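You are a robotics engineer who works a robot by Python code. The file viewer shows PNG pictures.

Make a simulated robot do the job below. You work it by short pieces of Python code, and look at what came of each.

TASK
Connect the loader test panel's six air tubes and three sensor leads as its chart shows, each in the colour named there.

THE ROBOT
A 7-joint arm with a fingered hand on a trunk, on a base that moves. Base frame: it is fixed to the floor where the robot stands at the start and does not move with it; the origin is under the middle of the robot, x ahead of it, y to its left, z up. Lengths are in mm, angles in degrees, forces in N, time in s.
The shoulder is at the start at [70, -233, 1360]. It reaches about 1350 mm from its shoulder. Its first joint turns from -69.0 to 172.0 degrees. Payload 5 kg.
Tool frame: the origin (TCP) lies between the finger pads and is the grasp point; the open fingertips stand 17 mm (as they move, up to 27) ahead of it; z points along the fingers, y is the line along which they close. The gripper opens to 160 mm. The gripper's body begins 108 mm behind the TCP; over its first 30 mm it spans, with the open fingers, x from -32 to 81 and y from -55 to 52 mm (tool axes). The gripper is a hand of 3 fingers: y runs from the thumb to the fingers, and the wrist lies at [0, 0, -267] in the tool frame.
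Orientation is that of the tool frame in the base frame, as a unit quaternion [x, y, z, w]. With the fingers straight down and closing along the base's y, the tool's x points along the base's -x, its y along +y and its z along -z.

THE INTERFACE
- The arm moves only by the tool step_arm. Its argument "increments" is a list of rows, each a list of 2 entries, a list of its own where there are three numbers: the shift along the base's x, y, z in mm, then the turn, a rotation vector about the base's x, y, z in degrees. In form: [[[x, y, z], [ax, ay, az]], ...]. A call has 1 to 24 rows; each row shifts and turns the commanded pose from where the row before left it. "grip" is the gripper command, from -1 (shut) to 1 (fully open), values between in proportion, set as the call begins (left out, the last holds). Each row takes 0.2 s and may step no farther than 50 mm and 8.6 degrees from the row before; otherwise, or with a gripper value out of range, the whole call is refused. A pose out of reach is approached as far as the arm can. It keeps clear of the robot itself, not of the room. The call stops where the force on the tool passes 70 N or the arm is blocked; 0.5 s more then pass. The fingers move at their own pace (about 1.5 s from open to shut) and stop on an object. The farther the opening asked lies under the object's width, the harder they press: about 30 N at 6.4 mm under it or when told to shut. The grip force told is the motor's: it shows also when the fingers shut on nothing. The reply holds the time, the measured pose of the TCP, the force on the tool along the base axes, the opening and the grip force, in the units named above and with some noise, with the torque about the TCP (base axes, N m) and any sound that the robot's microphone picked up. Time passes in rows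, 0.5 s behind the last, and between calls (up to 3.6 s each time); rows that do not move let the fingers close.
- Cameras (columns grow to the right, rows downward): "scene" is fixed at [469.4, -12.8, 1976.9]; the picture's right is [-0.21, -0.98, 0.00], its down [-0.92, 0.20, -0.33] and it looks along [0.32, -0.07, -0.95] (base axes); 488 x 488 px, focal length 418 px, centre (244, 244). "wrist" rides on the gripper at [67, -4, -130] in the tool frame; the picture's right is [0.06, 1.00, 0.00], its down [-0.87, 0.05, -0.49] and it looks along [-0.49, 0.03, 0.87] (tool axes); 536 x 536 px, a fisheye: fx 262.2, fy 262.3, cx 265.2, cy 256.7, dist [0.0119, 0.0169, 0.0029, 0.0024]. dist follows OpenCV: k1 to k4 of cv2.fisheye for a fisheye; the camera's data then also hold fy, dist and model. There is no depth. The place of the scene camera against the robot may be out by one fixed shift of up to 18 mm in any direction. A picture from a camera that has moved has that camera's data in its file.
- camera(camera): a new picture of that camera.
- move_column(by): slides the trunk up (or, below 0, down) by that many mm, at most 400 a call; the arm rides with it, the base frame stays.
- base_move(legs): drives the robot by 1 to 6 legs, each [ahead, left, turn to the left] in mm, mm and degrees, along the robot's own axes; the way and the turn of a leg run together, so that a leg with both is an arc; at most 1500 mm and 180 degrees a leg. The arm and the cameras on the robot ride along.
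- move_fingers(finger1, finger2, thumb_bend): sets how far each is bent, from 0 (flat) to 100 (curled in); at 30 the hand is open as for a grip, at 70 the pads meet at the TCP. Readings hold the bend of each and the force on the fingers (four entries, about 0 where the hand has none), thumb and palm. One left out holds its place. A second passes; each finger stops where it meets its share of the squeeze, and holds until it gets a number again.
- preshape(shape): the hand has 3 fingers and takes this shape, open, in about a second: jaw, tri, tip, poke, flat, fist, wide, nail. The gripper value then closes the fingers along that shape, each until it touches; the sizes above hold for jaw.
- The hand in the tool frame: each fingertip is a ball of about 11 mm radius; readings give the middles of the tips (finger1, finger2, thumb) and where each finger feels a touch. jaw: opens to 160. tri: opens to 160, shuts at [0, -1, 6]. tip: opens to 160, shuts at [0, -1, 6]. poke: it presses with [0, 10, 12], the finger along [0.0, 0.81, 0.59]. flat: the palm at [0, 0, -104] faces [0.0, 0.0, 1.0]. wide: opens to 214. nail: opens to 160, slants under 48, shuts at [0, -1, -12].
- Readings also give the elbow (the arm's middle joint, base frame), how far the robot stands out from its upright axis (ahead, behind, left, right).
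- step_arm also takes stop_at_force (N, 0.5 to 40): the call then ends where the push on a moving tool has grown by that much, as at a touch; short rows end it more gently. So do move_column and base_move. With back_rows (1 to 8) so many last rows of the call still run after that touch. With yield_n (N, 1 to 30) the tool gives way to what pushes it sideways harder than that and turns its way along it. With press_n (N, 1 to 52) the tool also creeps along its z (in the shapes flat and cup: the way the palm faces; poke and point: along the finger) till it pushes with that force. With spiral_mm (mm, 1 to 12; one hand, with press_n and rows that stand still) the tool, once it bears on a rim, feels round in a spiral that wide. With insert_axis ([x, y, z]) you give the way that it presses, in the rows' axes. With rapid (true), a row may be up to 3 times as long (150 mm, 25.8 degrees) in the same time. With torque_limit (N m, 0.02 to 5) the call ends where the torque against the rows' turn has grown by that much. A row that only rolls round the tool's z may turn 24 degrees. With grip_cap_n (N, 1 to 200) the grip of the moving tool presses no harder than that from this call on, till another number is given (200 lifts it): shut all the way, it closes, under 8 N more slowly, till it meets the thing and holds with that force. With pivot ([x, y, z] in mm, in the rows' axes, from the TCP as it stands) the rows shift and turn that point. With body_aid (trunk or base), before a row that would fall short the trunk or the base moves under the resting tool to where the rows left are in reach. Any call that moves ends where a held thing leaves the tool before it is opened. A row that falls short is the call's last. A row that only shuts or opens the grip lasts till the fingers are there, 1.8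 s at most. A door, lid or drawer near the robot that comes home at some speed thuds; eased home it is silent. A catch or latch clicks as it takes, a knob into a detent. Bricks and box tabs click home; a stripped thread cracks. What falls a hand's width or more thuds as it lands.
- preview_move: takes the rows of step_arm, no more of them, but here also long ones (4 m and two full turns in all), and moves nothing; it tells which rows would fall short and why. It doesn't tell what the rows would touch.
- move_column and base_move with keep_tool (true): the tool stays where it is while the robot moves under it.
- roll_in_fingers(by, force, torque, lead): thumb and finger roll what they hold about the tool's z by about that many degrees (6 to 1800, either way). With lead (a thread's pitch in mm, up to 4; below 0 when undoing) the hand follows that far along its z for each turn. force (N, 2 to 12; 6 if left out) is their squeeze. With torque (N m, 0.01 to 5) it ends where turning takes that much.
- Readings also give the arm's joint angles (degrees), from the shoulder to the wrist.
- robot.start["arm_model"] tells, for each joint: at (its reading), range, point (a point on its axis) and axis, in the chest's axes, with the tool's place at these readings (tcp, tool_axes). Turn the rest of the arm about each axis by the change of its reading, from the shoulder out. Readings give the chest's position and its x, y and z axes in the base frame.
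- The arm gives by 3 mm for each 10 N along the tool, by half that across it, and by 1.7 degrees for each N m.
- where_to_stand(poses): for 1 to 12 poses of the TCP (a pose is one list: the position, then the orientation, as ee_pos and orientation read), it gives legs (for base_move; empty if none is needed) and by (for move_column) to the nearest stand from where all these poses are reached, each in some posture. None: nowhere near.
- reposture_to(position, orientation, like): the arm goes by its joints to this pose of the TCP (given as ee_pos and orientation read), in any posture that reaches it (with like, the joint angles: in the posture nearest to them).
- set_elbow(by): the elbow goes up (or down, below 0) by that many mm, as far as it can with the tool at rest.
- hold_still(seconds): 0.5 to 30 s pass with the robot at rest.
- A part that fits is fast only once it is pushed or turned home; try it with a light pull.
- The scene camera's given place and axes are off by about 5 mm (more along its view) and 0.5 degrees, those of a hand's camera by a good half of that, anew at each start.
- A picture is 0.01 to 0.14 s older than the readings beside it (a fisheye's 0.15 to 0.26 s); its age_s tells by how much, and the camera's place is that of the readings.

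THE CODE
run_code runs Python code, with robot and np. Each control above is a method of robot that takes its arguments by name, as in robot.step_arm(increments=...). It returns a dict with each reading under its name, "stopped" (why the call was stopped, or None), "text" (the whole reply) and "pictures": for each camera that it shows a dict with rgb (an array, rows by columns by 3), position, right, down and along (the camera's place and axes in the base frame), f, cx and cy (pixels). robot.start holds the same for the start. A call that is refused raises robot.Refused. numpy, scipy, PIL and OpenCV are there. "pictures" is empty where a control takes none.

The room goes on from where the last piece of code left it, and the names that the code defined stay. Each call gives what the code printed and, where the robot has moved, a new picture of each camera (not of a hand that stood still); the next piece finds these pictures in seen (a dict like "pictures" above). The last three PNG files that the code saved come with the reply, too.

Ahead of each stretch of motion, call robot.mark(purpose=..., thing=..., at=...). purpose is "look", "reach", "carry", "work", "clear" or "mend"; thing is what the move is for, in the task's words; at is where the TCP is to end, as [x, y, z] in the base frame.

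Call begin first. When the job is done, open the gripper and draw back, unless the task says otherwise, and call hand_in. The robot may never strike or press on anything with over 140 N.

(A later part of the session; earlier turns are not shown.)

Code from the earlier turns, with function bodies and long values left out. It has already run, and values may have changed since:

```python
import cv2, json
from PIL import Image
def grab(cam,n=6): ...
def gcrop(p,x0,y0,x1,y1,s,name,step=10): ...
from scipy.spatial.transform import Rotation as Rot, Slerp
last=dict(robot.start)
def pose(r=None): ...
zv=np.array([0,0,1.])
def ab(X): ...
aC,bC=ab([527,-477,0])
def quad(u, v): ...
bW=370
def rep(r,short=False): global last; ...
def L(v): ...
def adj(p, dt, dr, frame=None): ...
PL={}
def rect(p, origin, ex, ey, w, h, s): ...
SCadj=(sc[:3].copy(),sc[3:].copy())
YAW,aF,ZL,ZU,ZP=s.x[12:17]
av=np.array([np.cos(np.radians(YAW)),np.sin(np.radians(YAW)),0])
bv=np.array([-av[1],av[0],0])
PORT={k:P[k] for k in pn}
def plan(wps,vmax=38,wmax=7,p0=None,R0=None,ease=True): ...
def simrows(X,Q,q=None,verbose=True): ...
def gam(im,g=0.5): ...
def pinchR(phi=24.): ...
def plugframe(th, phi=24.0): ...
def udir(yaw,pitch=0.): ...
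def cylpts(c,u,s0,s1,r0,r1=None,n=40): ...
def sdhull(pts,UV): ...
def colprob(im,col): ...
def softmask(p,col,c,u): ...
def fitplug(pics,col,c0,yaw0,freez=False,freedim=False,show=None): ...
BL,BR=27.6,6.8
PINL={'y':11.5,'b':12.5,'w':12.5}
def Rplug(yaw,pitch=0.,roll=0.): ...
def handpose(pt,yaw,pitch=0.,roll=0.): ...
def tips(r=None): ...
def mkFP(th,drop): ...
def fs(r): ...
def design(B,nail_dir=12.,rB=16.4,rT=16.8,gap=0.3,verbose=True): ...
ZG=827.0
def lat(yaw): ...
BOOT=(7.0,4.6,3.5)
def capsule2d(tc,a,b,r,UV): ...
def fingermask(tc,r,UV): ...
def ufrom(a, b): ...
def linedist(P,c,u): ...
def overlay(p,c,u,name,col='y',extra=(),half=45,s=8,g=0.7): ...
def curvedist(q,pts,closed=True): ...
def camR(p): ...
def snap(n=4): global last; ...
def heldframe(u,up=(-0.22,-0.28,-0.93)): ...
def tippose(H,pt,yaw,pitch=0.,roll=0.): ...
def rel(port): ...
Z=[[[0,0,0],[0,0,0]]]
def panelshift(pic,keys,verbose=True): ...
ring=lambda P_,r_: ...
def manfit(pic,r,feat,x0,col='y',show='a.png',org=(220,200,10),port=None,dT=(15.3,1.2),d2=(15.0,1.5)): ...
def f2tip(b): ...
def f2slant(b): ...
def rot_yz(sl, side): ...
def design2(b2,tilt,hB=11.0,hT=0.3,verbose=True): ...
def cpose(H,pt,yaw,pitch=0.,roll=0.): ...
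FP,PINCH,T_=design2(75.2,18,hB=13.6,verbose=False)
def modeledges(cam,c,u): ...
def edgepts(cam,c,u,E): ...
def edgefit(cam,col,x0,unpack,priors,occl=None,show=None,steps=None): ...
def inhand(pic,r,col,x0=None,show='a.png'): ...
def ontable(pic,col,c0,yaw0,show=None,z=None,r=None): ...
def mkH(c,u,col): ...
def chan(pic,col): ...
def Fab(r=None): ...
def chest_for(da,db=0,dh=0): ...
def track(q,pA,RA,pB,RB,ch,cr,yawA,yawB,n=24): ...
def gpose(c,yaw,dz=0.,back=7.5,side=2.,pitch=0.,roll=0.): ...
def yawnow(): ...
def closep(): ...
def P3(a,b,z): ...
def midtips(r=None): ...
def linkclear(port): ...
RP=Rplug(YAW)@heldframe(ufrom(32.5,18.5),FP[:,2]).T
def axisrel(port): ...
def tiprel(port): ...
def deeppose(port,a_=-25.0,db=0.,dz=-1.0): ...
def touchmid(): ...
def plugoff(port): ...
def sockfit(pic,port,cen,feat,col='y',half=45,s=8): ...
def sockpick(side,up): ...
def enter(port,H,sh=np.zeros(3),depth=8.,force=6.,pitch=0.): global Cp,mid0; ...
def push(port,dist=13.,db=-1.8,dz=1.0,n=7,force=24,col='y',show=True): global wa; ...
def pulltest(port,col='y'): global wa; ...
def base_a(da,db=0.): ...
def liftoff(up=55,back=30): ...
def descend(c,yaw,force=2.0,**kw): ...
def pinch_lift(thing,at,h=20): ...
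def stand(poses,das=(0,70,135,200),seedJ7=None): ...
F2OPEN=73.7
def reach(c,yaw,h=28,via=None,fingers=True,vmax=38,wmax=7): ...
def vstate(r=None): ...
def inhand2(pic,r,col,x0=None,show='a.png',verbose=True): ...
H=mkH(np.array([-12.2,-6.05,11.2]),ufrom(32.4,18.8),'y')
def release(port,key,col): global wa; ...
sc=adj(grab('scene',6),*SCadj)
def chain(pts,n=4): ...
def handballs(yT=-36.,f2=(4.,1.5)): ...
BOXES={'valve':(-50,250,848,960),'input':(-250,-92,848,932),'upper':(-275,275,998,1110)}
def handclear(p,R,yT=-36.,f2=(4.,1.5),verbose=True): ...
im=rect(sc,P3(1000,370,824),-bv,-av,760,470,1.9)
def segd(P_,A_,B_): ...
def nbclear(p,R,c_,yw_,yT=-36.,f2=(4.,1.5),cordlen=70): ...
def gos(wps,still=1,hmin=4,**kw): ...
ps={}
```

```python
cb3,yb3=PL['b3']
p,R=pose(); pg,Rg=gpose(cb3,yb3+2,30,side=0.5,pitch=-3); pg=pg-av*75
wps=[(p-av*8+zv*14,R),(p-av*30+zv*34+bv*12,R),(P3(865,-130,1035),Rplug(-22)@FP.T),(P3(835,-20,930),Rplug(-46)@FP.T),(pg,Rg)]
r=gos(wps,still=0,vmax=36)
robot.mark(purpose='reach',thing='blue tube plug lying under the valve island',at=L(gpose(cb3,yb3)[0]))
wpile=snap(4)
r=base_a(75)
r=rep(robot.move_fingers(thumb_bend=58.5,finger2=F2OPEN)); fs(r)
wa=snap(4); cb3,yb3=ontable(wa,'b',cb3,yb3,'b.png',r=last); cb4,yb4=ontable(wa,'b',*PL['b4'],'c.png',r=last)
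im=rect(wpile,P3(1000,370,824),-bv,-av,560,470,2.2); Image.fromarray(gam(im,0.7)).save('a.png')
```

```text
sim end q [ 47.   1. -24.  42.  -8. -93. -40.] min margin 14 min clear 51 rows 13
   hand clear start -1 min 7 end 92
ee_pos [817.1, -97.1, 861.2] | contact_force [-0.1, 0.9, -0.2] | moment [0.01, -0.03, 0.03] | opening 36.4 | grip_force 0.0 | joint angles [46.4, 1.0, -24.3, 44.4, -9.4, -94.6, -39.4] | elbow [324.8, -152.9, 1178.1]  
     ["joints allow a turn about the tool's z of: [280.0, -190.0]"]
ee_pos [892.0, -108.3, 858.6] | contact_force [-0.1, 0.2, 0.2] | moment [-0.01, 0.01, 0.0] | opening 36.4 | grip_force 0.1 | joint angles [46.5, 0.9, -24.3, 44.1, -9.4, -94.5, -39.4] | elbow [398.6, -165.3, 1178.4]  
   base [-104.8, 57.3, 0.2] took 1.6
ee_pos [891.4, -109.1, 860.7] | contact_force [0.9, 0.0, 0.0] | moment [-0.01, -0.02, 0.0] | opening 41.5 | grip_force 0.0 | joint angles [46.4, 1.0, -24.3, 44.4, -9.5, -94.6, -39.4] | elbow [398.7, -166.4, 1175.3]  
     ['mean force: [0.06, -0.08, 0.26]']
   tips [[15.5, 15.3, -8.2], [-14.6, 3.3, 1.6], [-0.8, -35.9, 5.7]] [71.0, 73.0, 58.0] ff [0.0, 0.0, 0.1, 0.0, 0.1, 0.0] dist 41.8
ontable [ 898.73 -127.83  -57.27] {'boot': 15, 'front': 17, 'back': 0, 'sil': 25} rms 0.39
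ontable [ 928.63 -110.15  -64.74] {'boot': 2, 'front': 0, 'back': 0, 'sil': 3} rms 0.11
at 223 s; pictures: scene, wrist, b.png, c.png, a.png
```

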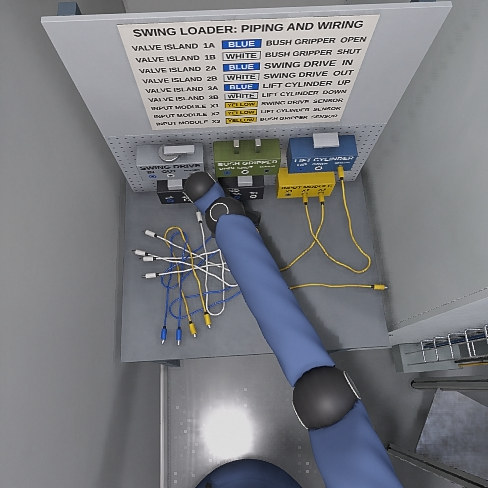

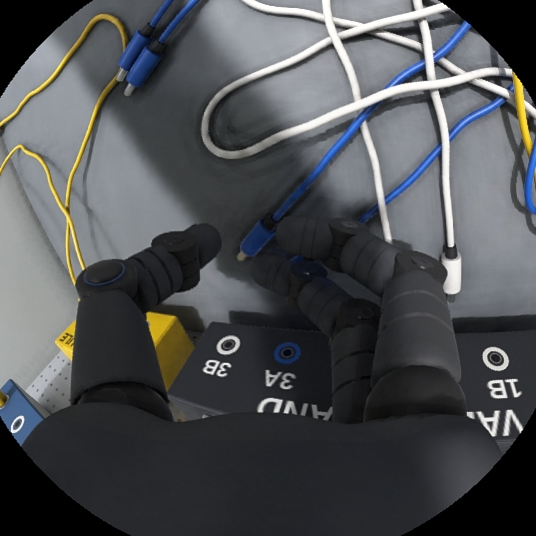

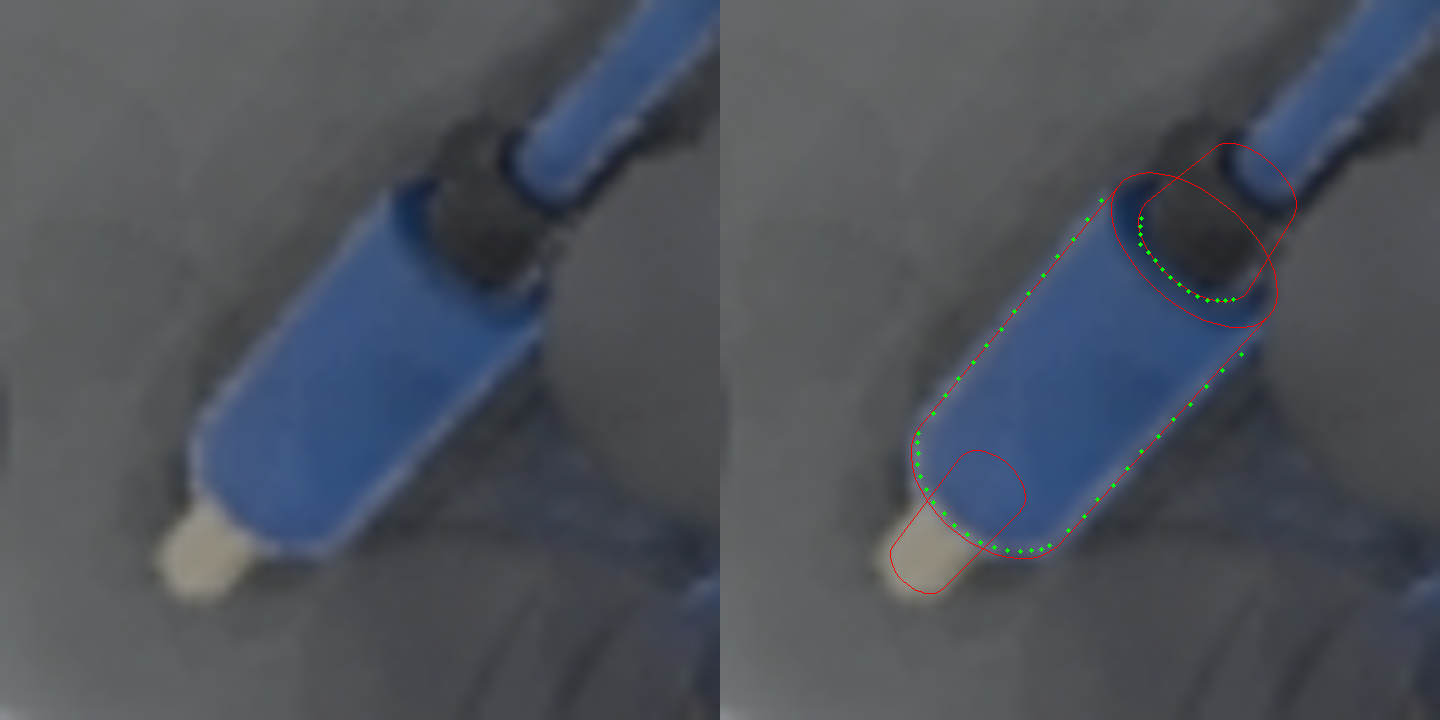

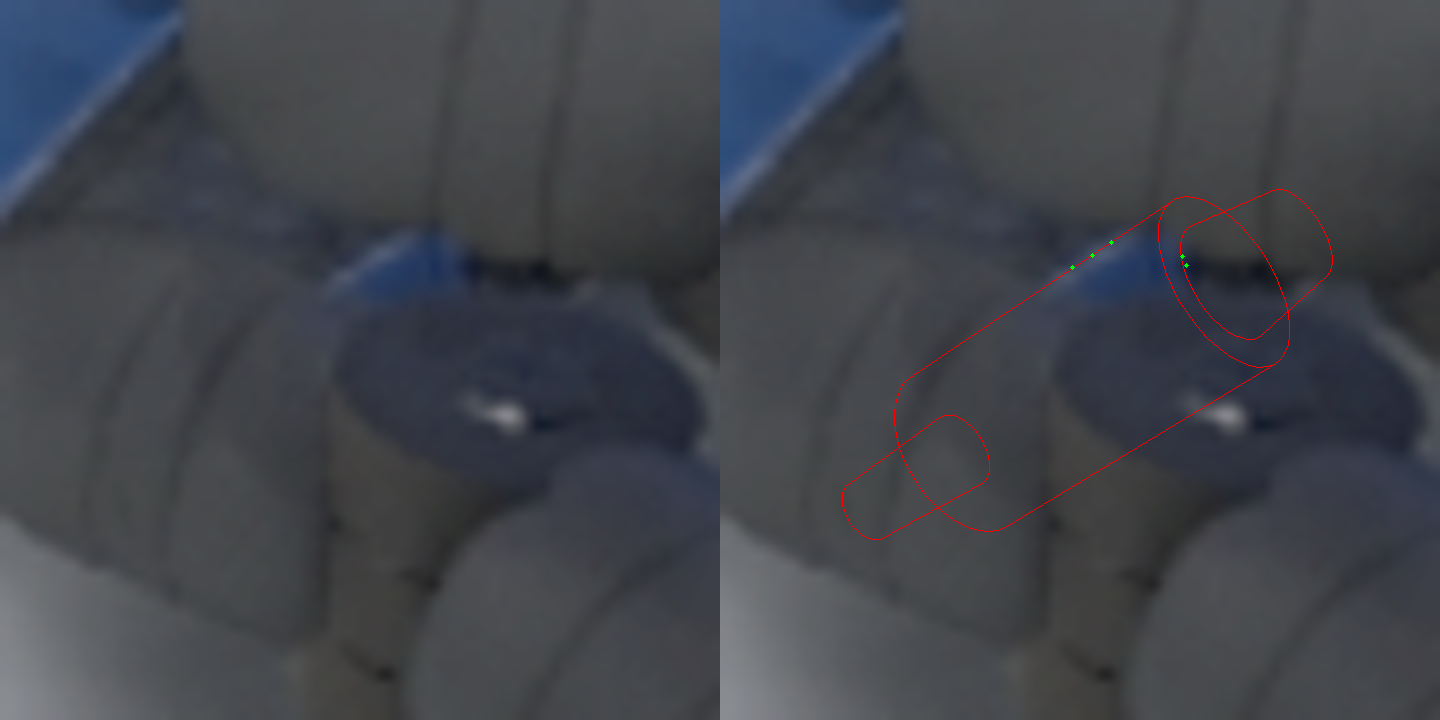

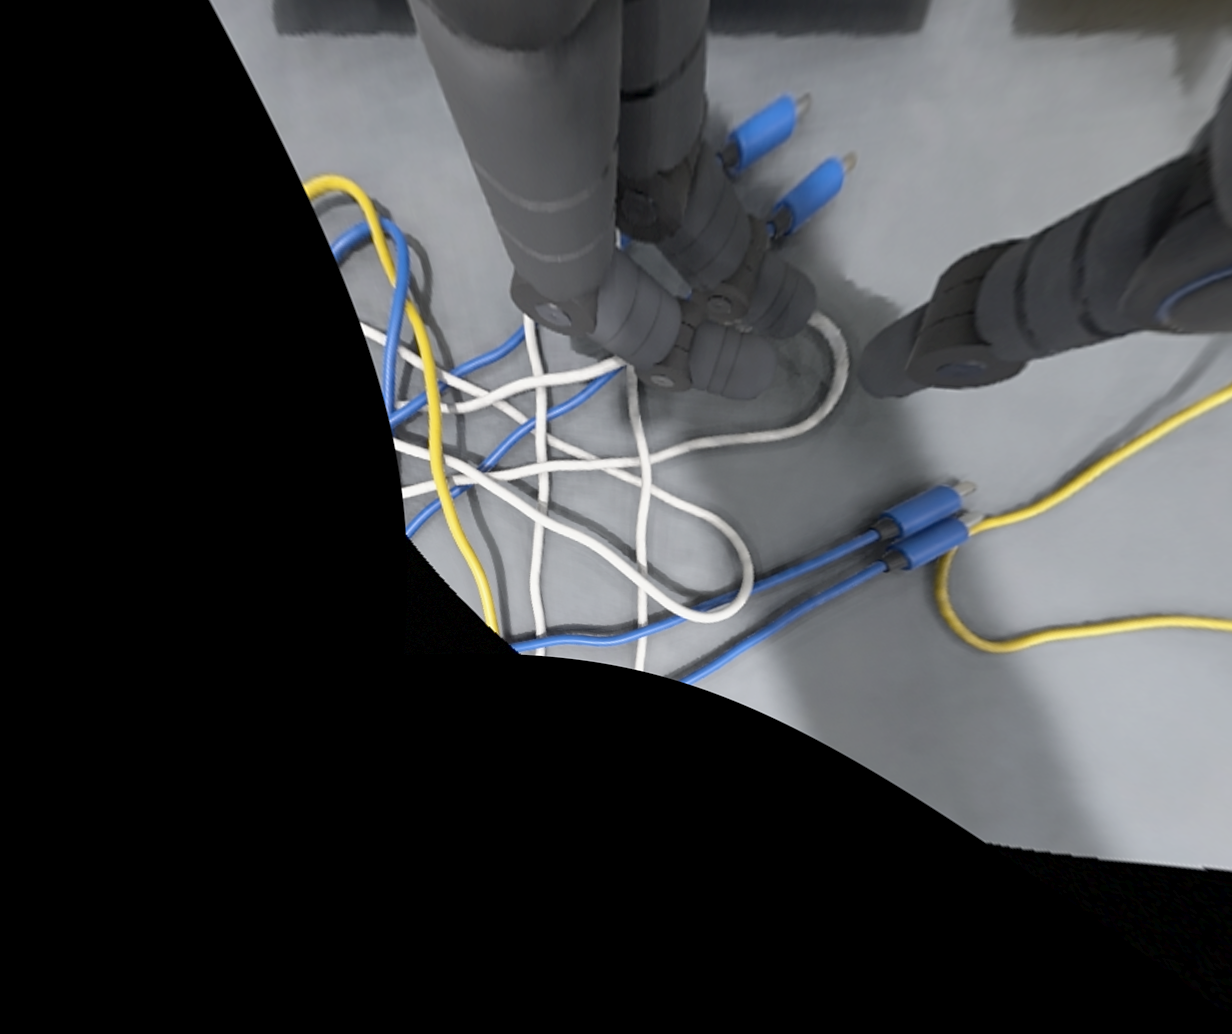

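```python
r=descend(cb3,yb3+2,side=0.5,pitch=-6,roll=2)
wa=snap(1); gcrop(gam(wa['rgb'],0.6),200,190,340,310,7,'b.png')
zerr=pose()[0][2]-gpose(cb3,yb3+2,side=0.5,pitch=-6,roll=2)[0][2]
if zerr<3.2:
    r=rep(robot.move_fingers(thumb_bend=64)); fs(r); vstate()
    r=rep(robot.move_fingers(thumb_bend=64,finger2=77)); fs(r); vstate()
wa=snap(1); gcrop(gam(wa['rgb'],0.6),200,190,340,310,7,'a.png')
```

```text
sim end q [ 46.   0. -21.  41. -10. -90. -41.] min margin 21 min clear 19 rows 5
ee_pos [893.2, -107.2, 837.8] | contact_force [-0.6, -0.6, 0.5] | moment [0.02, 0.01, 0.0] | opening 41.5 | grip_force 0.0 | joint angles [46.2, 0.3, -20.9, 41.7, -10.1, -91.1, -40.5] | elbow [397.5, -162.6, 1176.9] | STOP stopped in row 7: the force on the tool changed by as much as was asked; the commanded pose now lies on the row's line, as far along as the tool got
     ["joints allow a turn about the tool's z of: [280.0, -180.0]", "stopped in row 7: the force on the tool changed by as much as was asked; the commanded pose now lies on the row's line, as far along as the tool got"]
   tips [[15.5, 15.3, -8.2], [-14.6, 3.3, 1.6], [-0.8, -35.9, 5.7]] [71.0, 73.0, 58.0] ff [0.1, 0.0, 0.0, 0.1, 0.0, 0.0] dist 41.8
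   z err 6.9
at 226 s; pictures: scene, wrist, b.png, a.png
```

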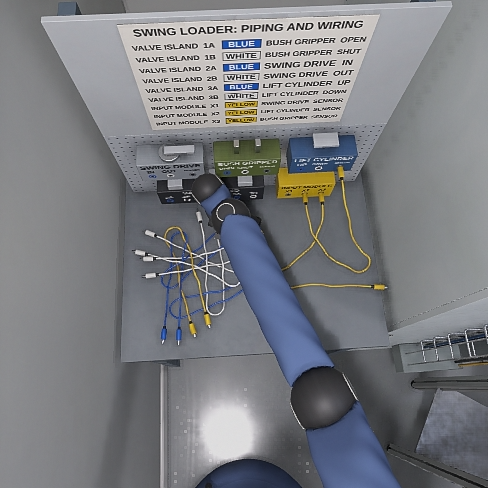

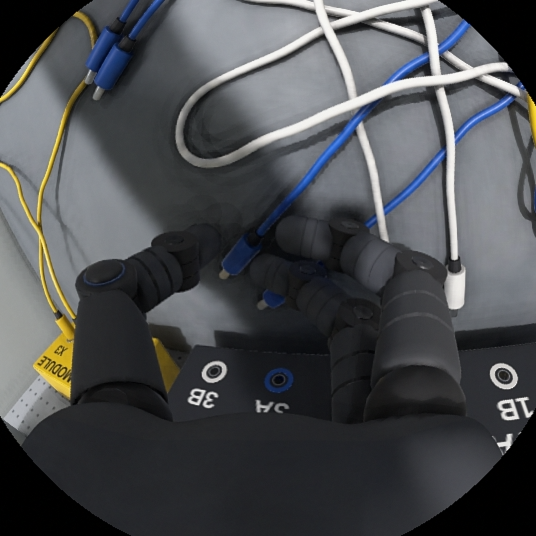

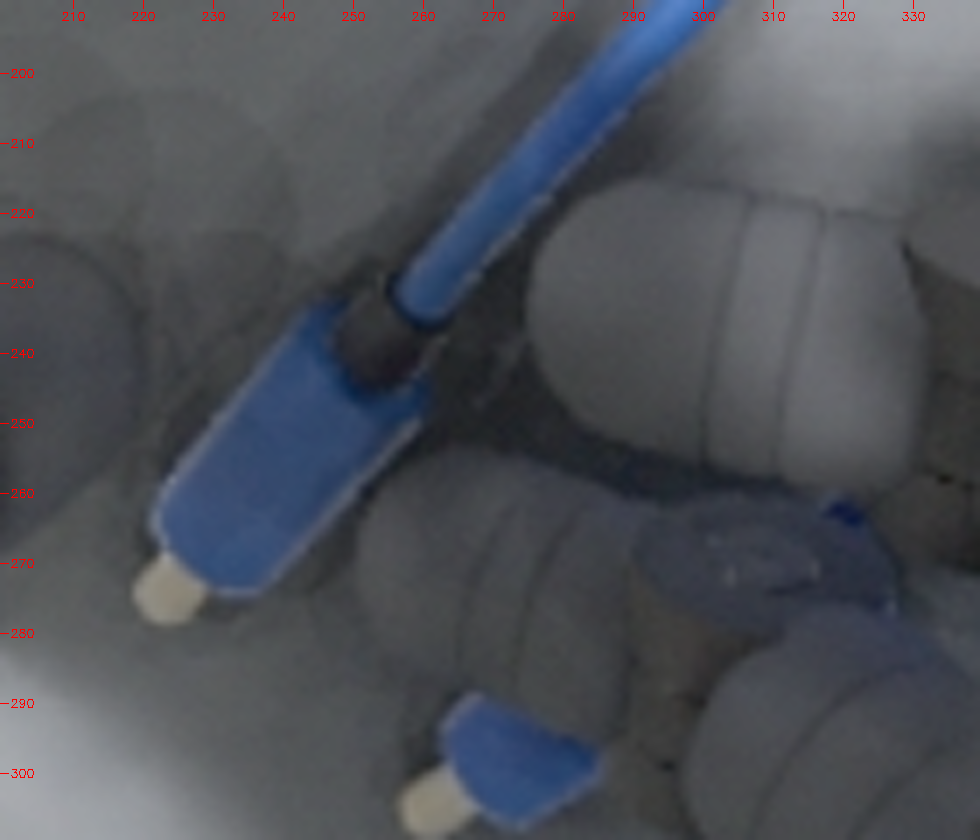

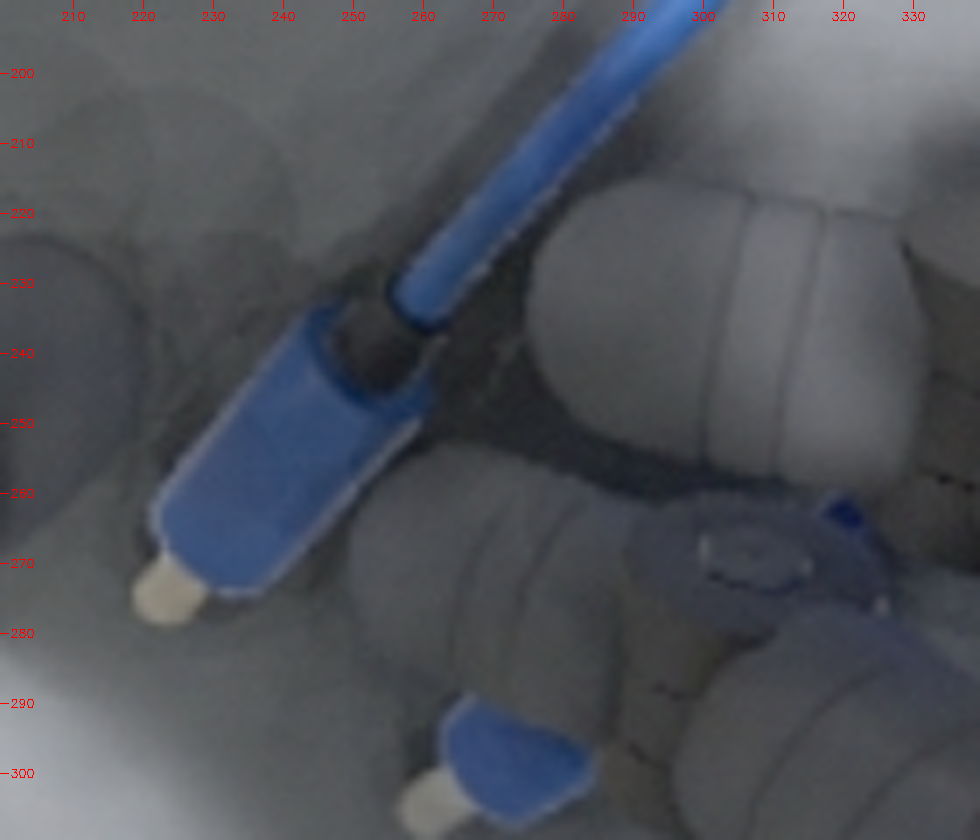

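```python
l_=lat(yb3)
rows=[[L(-l_*2.4-zv*0.9),[0,0,0]]]*3+[[L(l_*0.2-zv*1.3),[0,0,0]]]*5
r=rep(robot.step_arm(increments=rows,stop_at_force=2.5)); fs(r)
zerr=pose()[0][2]-gpose(cb3,yb3+2,side=0.5,pitch=-6,roll=2)[0][2]; print(zerr)
wa=snap(1); gcrop(gam(wa['rgb'],0.6),200,190,340,310,7,'b.png')
if zerr<3.2:
    r=rep(robot.move_fingers(thumb_bend=64)); fs(r); vstate()
    r=rep(robot.move_fingers(thumb_bend=64,finger2=77)); fs(r); vstate()
    wa=snap(1); gcrop(gam(wa['rgb'],0.6),200,190,340,310,7,'a.png')
```

```text
ee_pos [887.1, -110.7, 831.6] | contact_force [0.5, -0.9, 3.7] | moment [-0.03, -0.03, 0.0] | opening 41.5 | grip_force 1.5 | joint angles [45.3, 0.7, -20.9, 42.8, -10.2, -91.2, -40.3] | elbow [390.9, -162.4, 1167.1] | STOP stopped in row 8: the force on the tool changed by as much as was asked; the commanded pose now lies on the row's line, as far along as the tool got
     ['touch: [-, [-9.1, -0.7, 12.9], -]', "joints allow a turn about the tool's z of: [280.0, -180.0]", "stopped in row 8: the force on the tool changed by as much as was asked; the commanded pose now lies on the row's line, as far along as the tool got"]
   tips [[15.5, 15.3, -8.2], [-14.6, 3.3, 1.6], [-0.8, -35.9, 5.7]] [71.0, 73.0, 58.0] ff [0.0, 2.9, 0.0, 0.0, 0.0, 0.0] dist 41.8
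0.6834695538328788
ee_pos [886.1, -110.8, 832.7] | contact_force [0.1, 0.6, 3.3] | moment [0.0, -0.01, 0.03] | opening 29.7 | grip_force 4.2 | joint angles [45.4, 0.7, -20.9, 42.6, -10.2, -91.2, -40.3] | elbow [391.1, -163.1, 1168.7]  
     ['mean force: [-0.33, -0.02, 3.37]', 'touch: [-, [-8.9, -1.3, 11.0], [-5.4, -14.2, 7.2]]']
   tips [[14.6, 16.6, -9.4], [-14.6, 3.3, 1.6], [0.1, -23.6, 4.6]] [71.0, 73.0, 65.0] ff [0.0, 5.6, 0.1, 0.0, 2.5, 0.0] dist 30.8
   dist 30.8  f2 touch offset [ 5.7 -4.6  9.4] 11.9  thumb offset [-5.5  9.4  2.6]
ee_pos [888.0, -112.2, 833.4] | contact_force [-0.4, -1.4, 2.4] | moment [-0.08, 0.09, 0.0] | opening 30.9 | grip_force 9.1 | joint angles [45.4, 0.7, -20.9, 42.6, -10.2, -91.2, -40.3] | elbow [390.4, -164.1, 1172.8]  
     ['mean force: [-0.2, 0.31, 1.44]', 'touch: [-, [-9.2, -3.2, 8.9], [-1.6, -18.0, 11.0]]']
   tips [[15.1, 15.7, -9.3], [-15.1, 1.9, 0.3], [0.0, -22.7, 6.0]] [71.0, 74.0, 65.0] ff [0.0, 8.4, 0.1, 0.0, 11.0, 0.0] dist 29.4
   dist 29.4  f2 touch offset [ 5.9 -5.1  8.6] 11.6  thumb offset [-1.6  4.7  5. ]
at 230 s; pictures: scene, wrist, b.png, a.png
```

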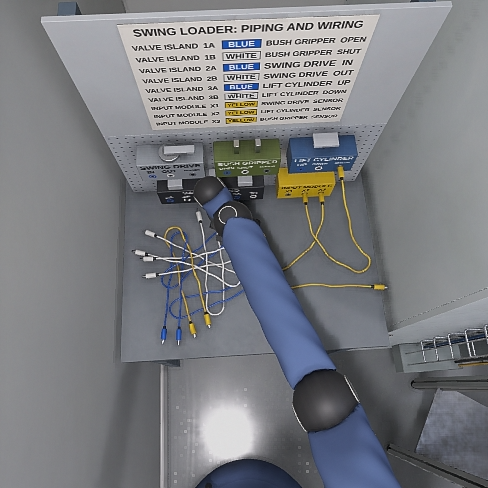

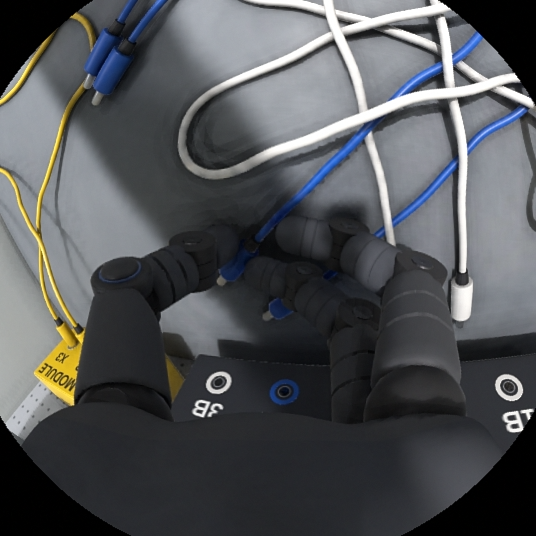

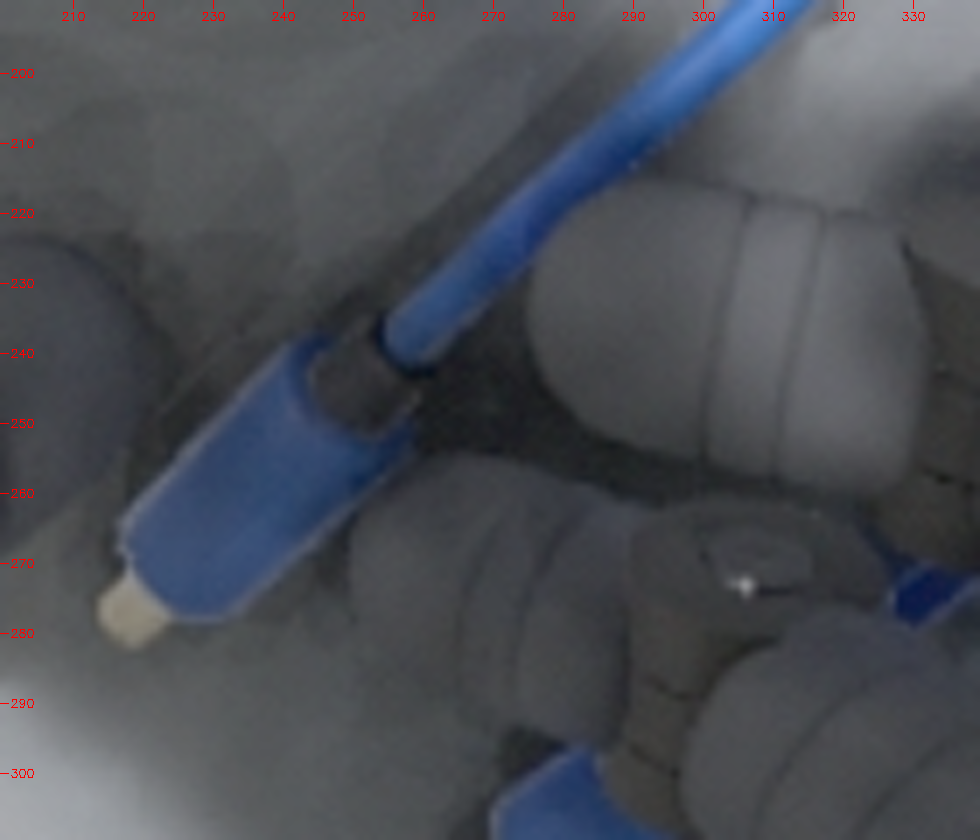

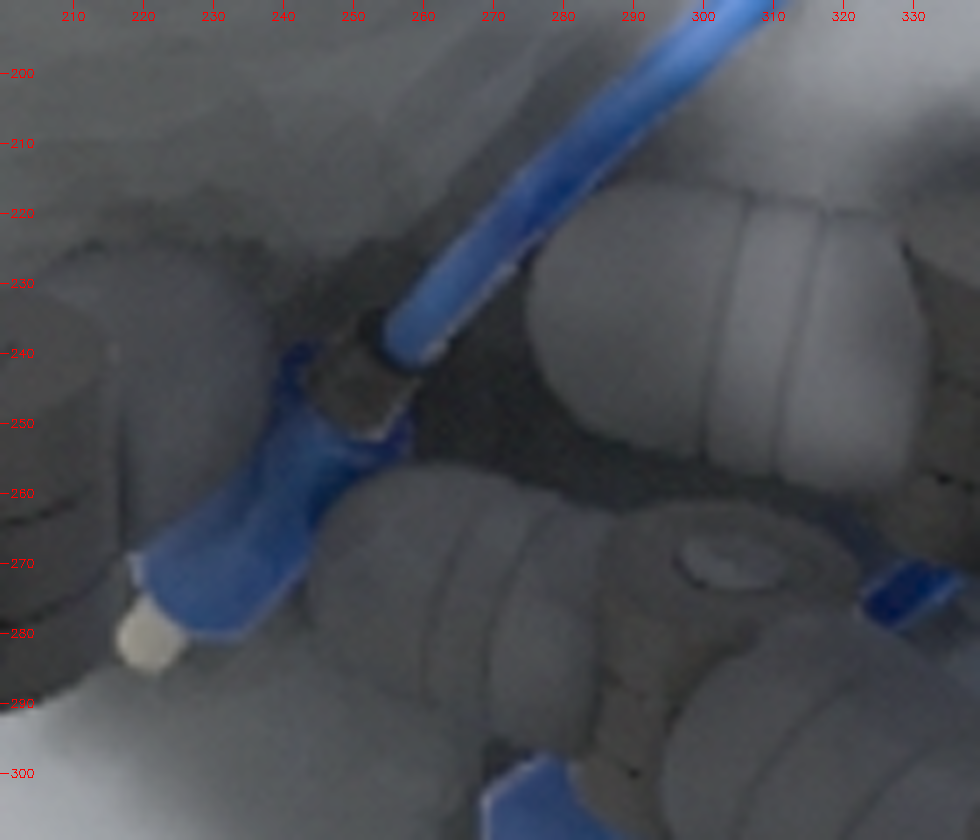

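```python
put=P3(652,-28,827)
robot.mark(purpose='carry',thing='blue tube plug, out from under the valve island to free table',at=L(gpose(put,-64)[0]))
gp=lambda a_,b_,h_,yw_,ro=2: gpose(P3(a_,b_,827),yw_,h_,side=0.5,pitch=-6,roll=ro)
p,R=pose()
wps=[(p+zv*14-av*3,R),gp(860,-16,25,-58),gp(790,-40,27,-62),gp(720,-42,27,-64,4),gp(660,-30,16,-64,5),gp(652,-28,7,-64,5)]
r=gos(wps,still=1,vmax=22,wmax=4); fs(r); vstate()
sc=adj(grab('scene',4),*SCadj); wa=snap(2)
def tablemap(pic,name='a.png',s=1.9,g=1.0):
    im=rect(pic,P3(1000,370,824),-bv,-av,760,470,s); im=gam(im,g).copy()
    for a_ in range(550,1000,50): cv2.putText(im,str(a_),(2,int((1000-a_)*s)+4),0,0.45,(255,0,0),1)
    for b_ in range(-350,351,50): cv2.putText(im,str(b_),(int((370-b_)*s)-12,im.shape[0]-8),0,0.45,(255,0,0),1)
    Image.fromarray(im).save(name)
tablemap(sc); tablemap(wa,'b.png',g=0.7)
```

```text
sim end q [  17.    6.  -19.   90.   -7. -109.  -32.] min margin 5 min clear 25 rows 15
   hand clear start 26 min 25 end 258
ee_pos [639.5, -101.8, 837.3] | contact_force [0.9, -0.5, 0.8] | moment [0.0, -0.02, -0.03] | opening 28.8 | grip_force 9.8 | joint angles [16.8, 5.8, -19.4, 89.9, -7.6, -109.7, -30.8] | elbow [161.6, -214.8, 1013.5]  
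     ['touch: [-, [-8.9, -1.3, 10.2], [-5.2, -13.7, 7.8]]', "joints allow a turn about the tool's z of: [240.0, -170.0]"]
   tips [[15.1, 16.1, -10.2], [-15.2, 3.1, 1.3], [0.0, -21.8, 6.2]] [72.0, 74.0, 66.0] ff [0.0, 9.6, 0.0, 0.1, 8.8, 0.1] dist 29.6
   dist 29.6  f2 touch offset [ 6.3 -4.4  8.9] 11.8  thumb offset [-5.2  8.1  1.6]
at 234 s; pictures: scene, wrist, a.png, b.png
```

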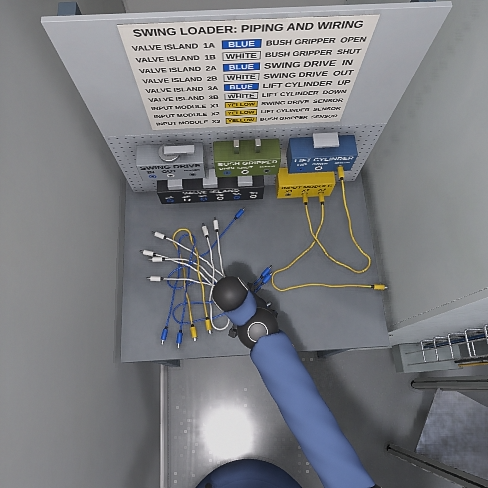

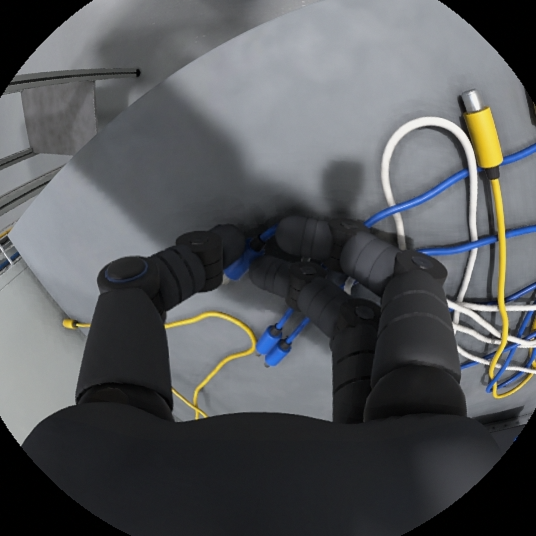

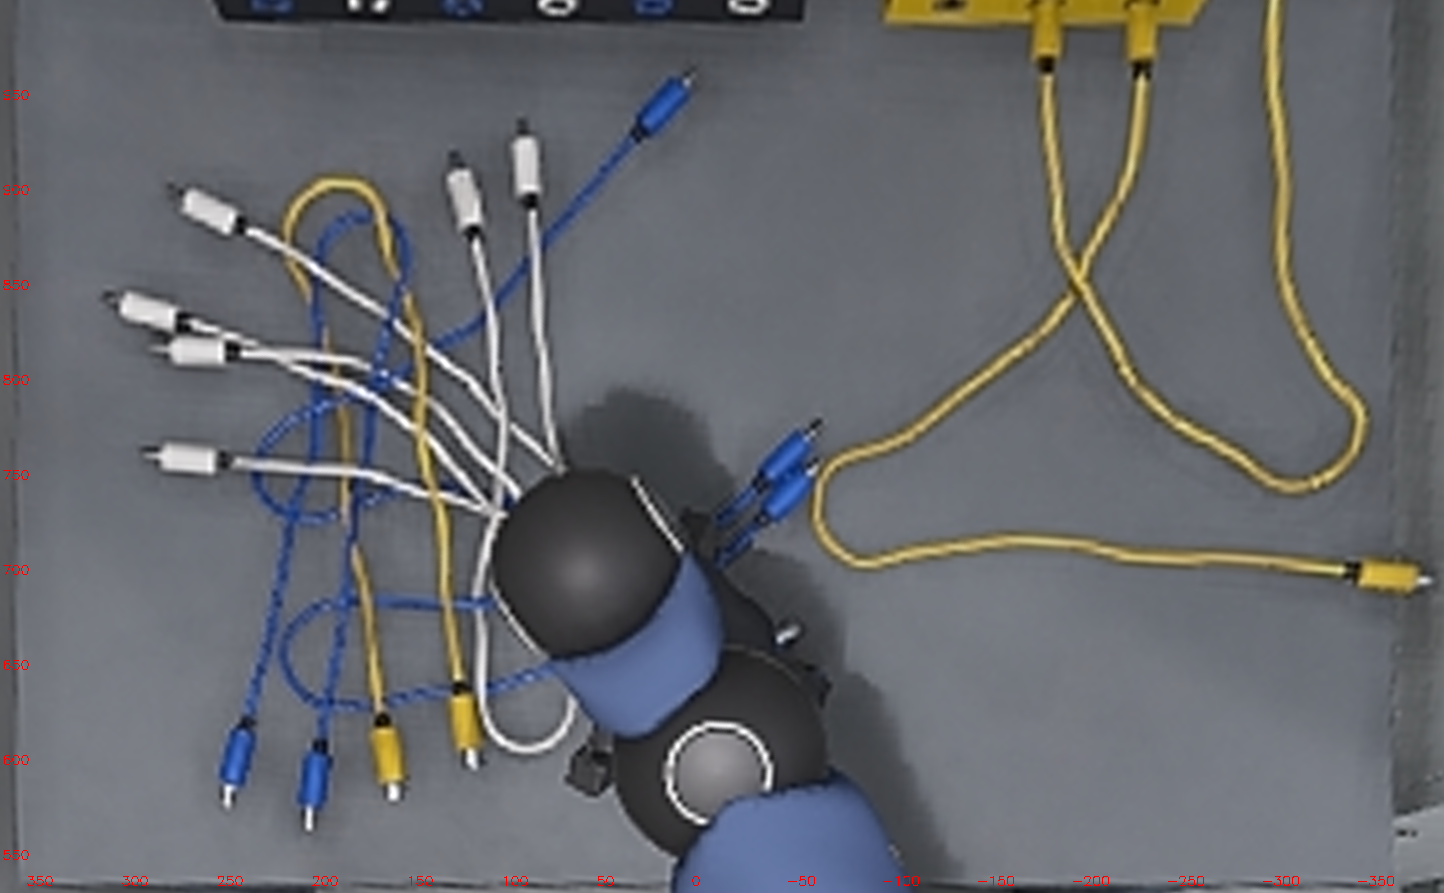

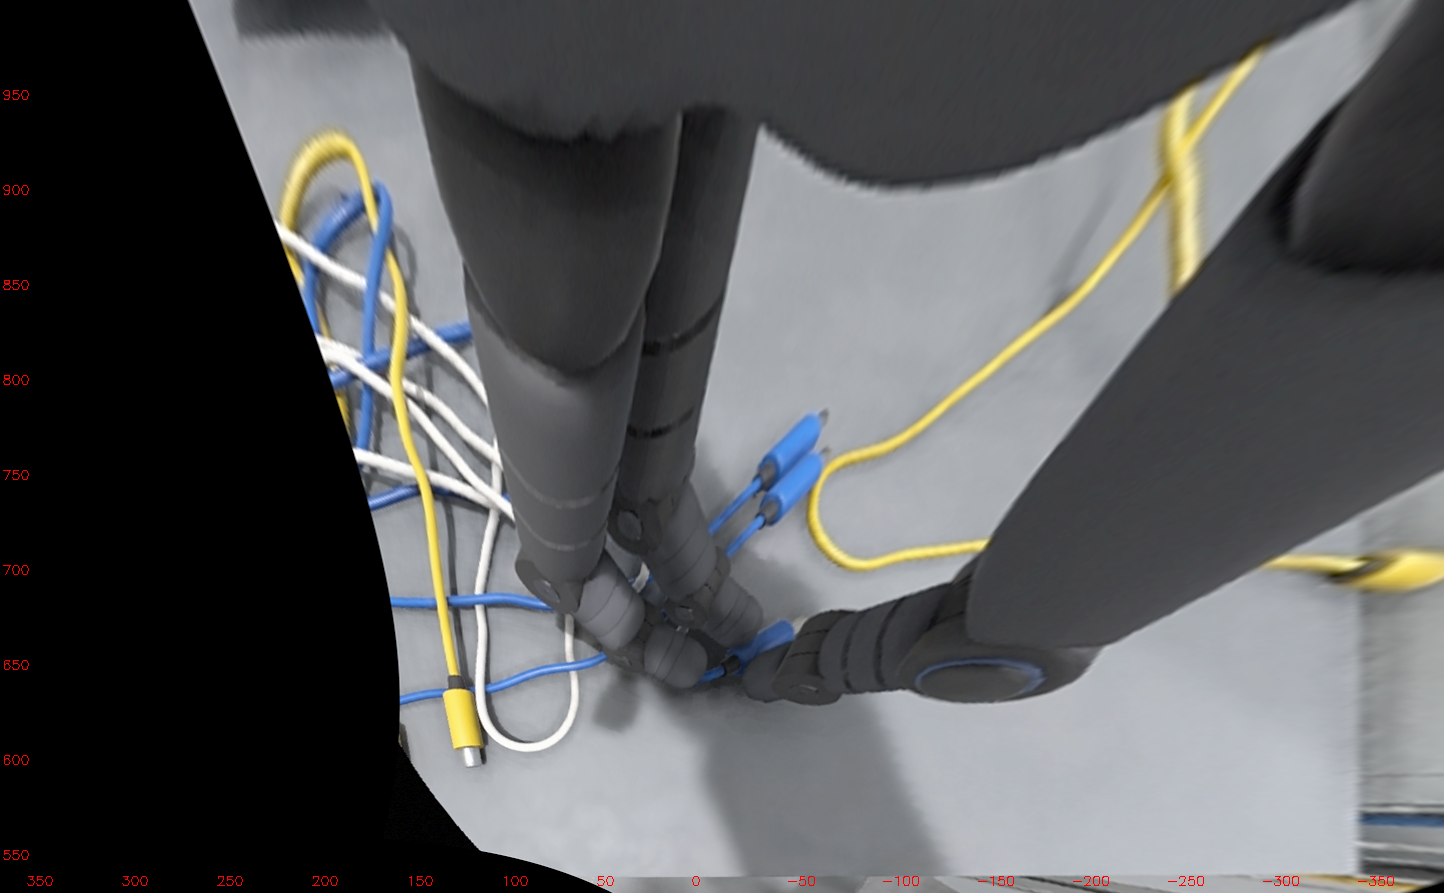

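```python
sc=adj(grab('scene',4),*SCadj)
tablemap(sc,'a.png')
wa=snap(2); Image.fromarray(wa['rgb'].astype(np.uint8)).resize((1072,1072),Image.BICUBIC).save('b.png')
tablemap(wa,'c.png')
```

```text
at 234 s; pictures: a.png, b.png, c.png
```

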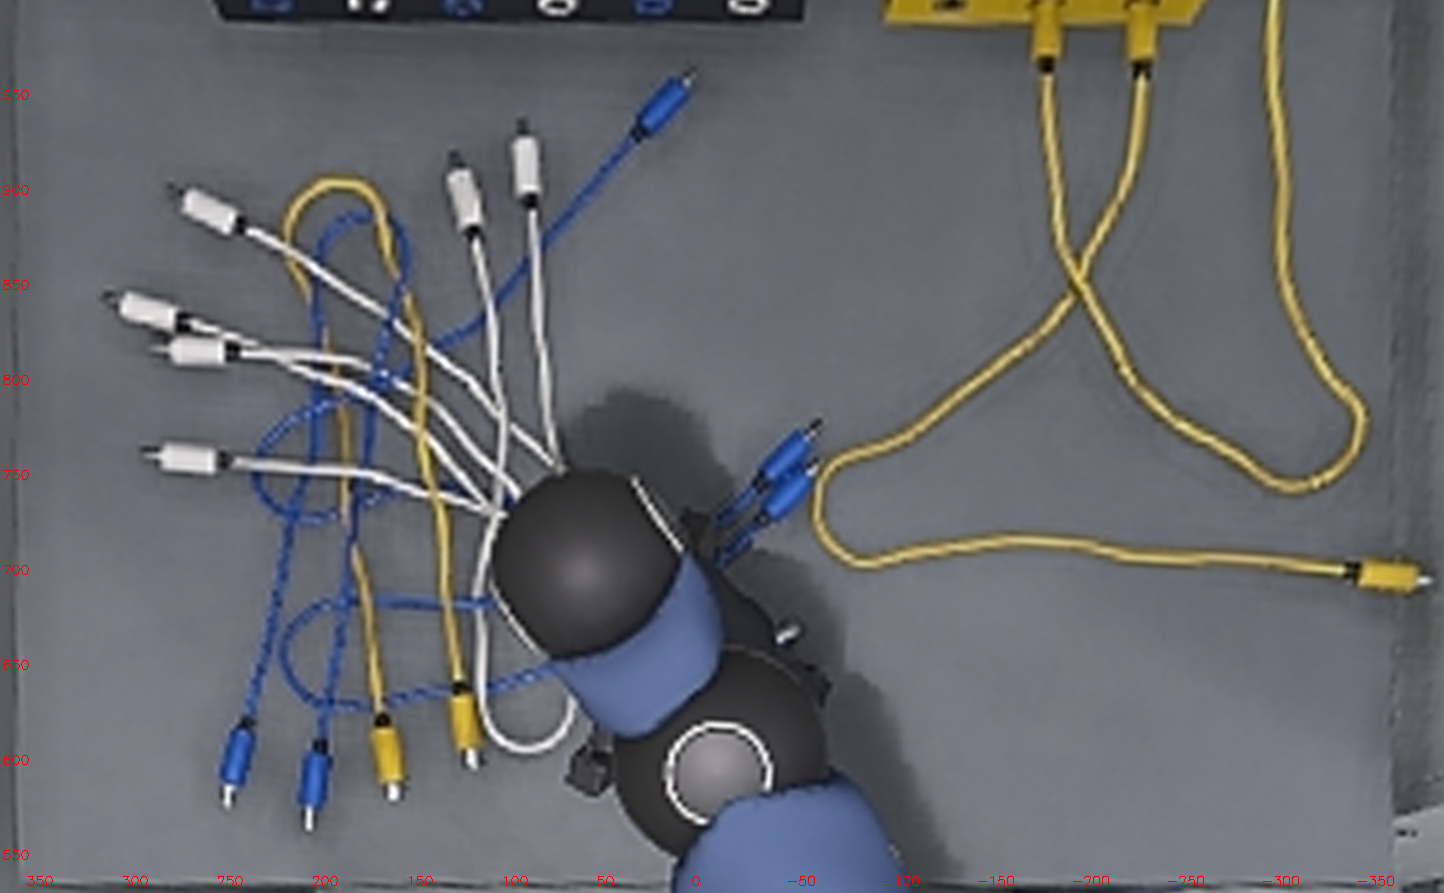

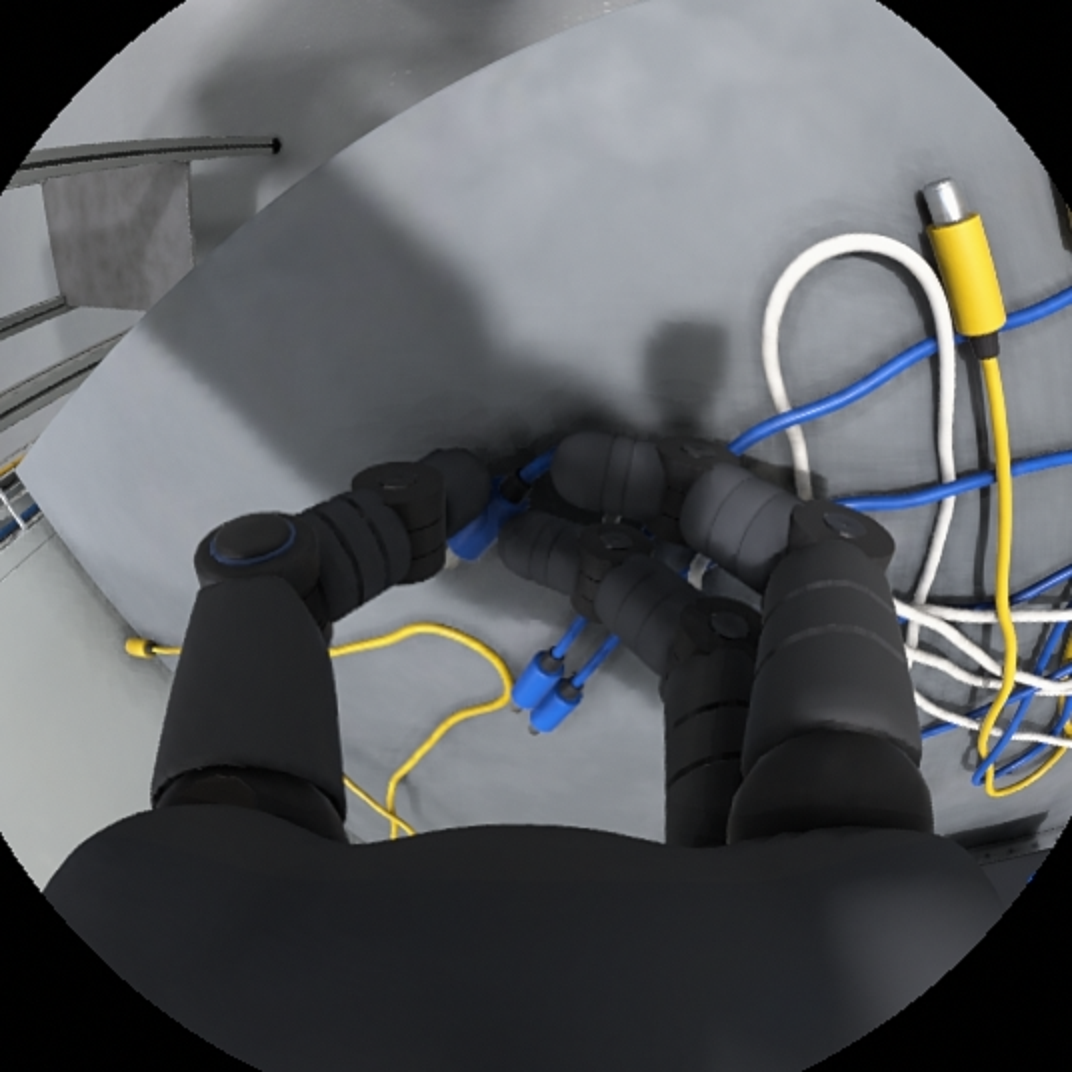

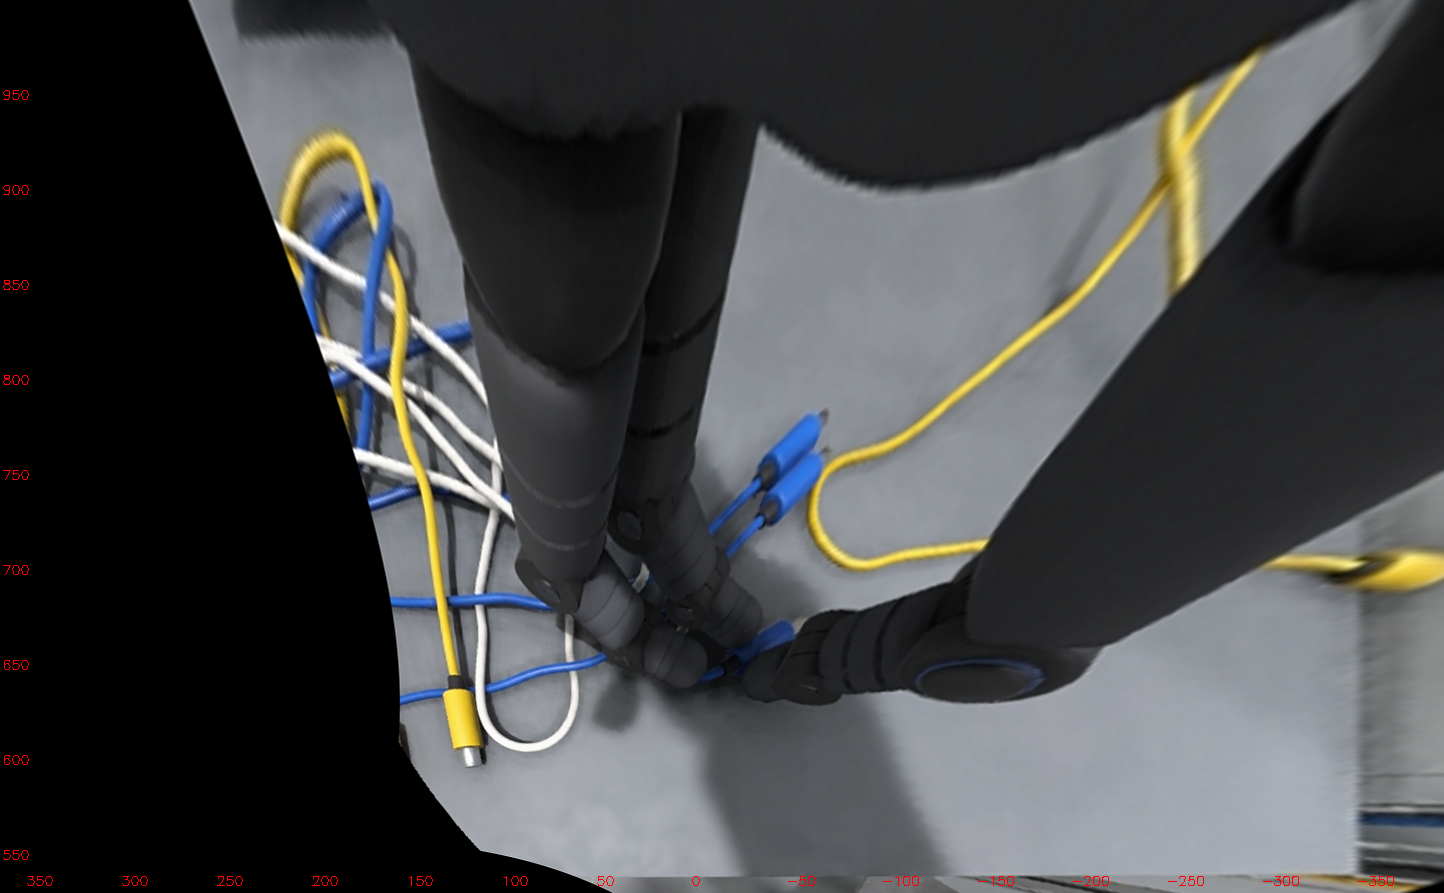

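```python
print(BOXES, ZG, PINCH, F2OPEN, PINL, BL, BR, BOOT)
print(FP, RP)
c4,yw4=ontable(sc,'b',P3(942,19,827),YAW-42,show='a.png')
print(ab(c4),yw4-YAW)
for off in [0,5,10,15]:
    for pit in [-2,-6,-10]:
        pg,Rg=gpose(c4,yw4+off,0,side=0.5,pitch=pit,roll=1)
        print(off,pit,end=' '); handclear(pg,Rg,-36.,(4.,1.5),True)
```

```text
{'valve': (-50, 250, 848, 960), 'input': (-250, -92, 848, 932), 'upper': (-275, 275, 998, 1110)} 827.0 [ -6.62 -10.03   7.44] 73.7 {'y': 11.0, 'b': 12.5, 'w': 12.5} 27.6 6.8 (7.0, 4.6, 3.5)
[[-0.85 -0.5  -0.17]
 [-0.43  0.84 -0.33]
 [ 0.31 -0.21 -0.93]] [[-0.88 -0.39  0.29]
 [-0.46  0.86 -0.23]
 [-0.16 -0.33 -0.93]]
ontable [ 934.46 -115.94  -49.89] {'boot': 16, 'front': 17, 'back': 6, 'sil': 26} rms 0.46
(np.float64(941.3538968810136), np.float64(22.382578402191697)) -41.45561215098422
0 -2    hand clear {'f1': 31.6, 'f2': 6.1, 'th': 40.2, 'body': 2.6}
0 -6    hand clear {'f1': 30.3, 'f2': 4.3, 'th': 38.7, 'body': -3.4}
0 -10    hand clear {'f1': 28.7, 'f2': 2.4, 'th': 32.6, 'body': -17.3}
5 -2    hand clear {'f1': 40.2, 'f2': 13.1, 'th': 38.6, 'body': 5.6}
5 -6    hand clear {'f1': 38.8, 'f2': 11.1, 'th': 37.4, 'body': 1.7}
5 -10    hand clear {'f1': 37.2, 'f2': 9.1, 'th': 32.8, 'body': -10.1}
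10 -2    hand clear {'f1': 48.7, 'f2': 20.0, 'th': 36.8, 'body': 9.5}
10 -6    hand clear {'f1': 47.2, 'f2': 18.0, 'th': 35.4, 'body': 3.8}
10 -10    hand clear {'f1': 45.5, 'f2': 15.8, 'th': 32.9, 'body': -3.0}
15 -2    hand clear {'f1': 55.8, 'f2': 24.5, 'th': 34.9, 'body': 13.9}
15 -6    hand clear {'f1': 54.6, 'f2': 23.4, 'th': 33.2, 'body': 6.8}
15 -10    hand clear {'f1': 53.3, 'f2': 22.1, 'th': 29.4, 'body': 1.5}
at 234 s; pictures: a.png
```

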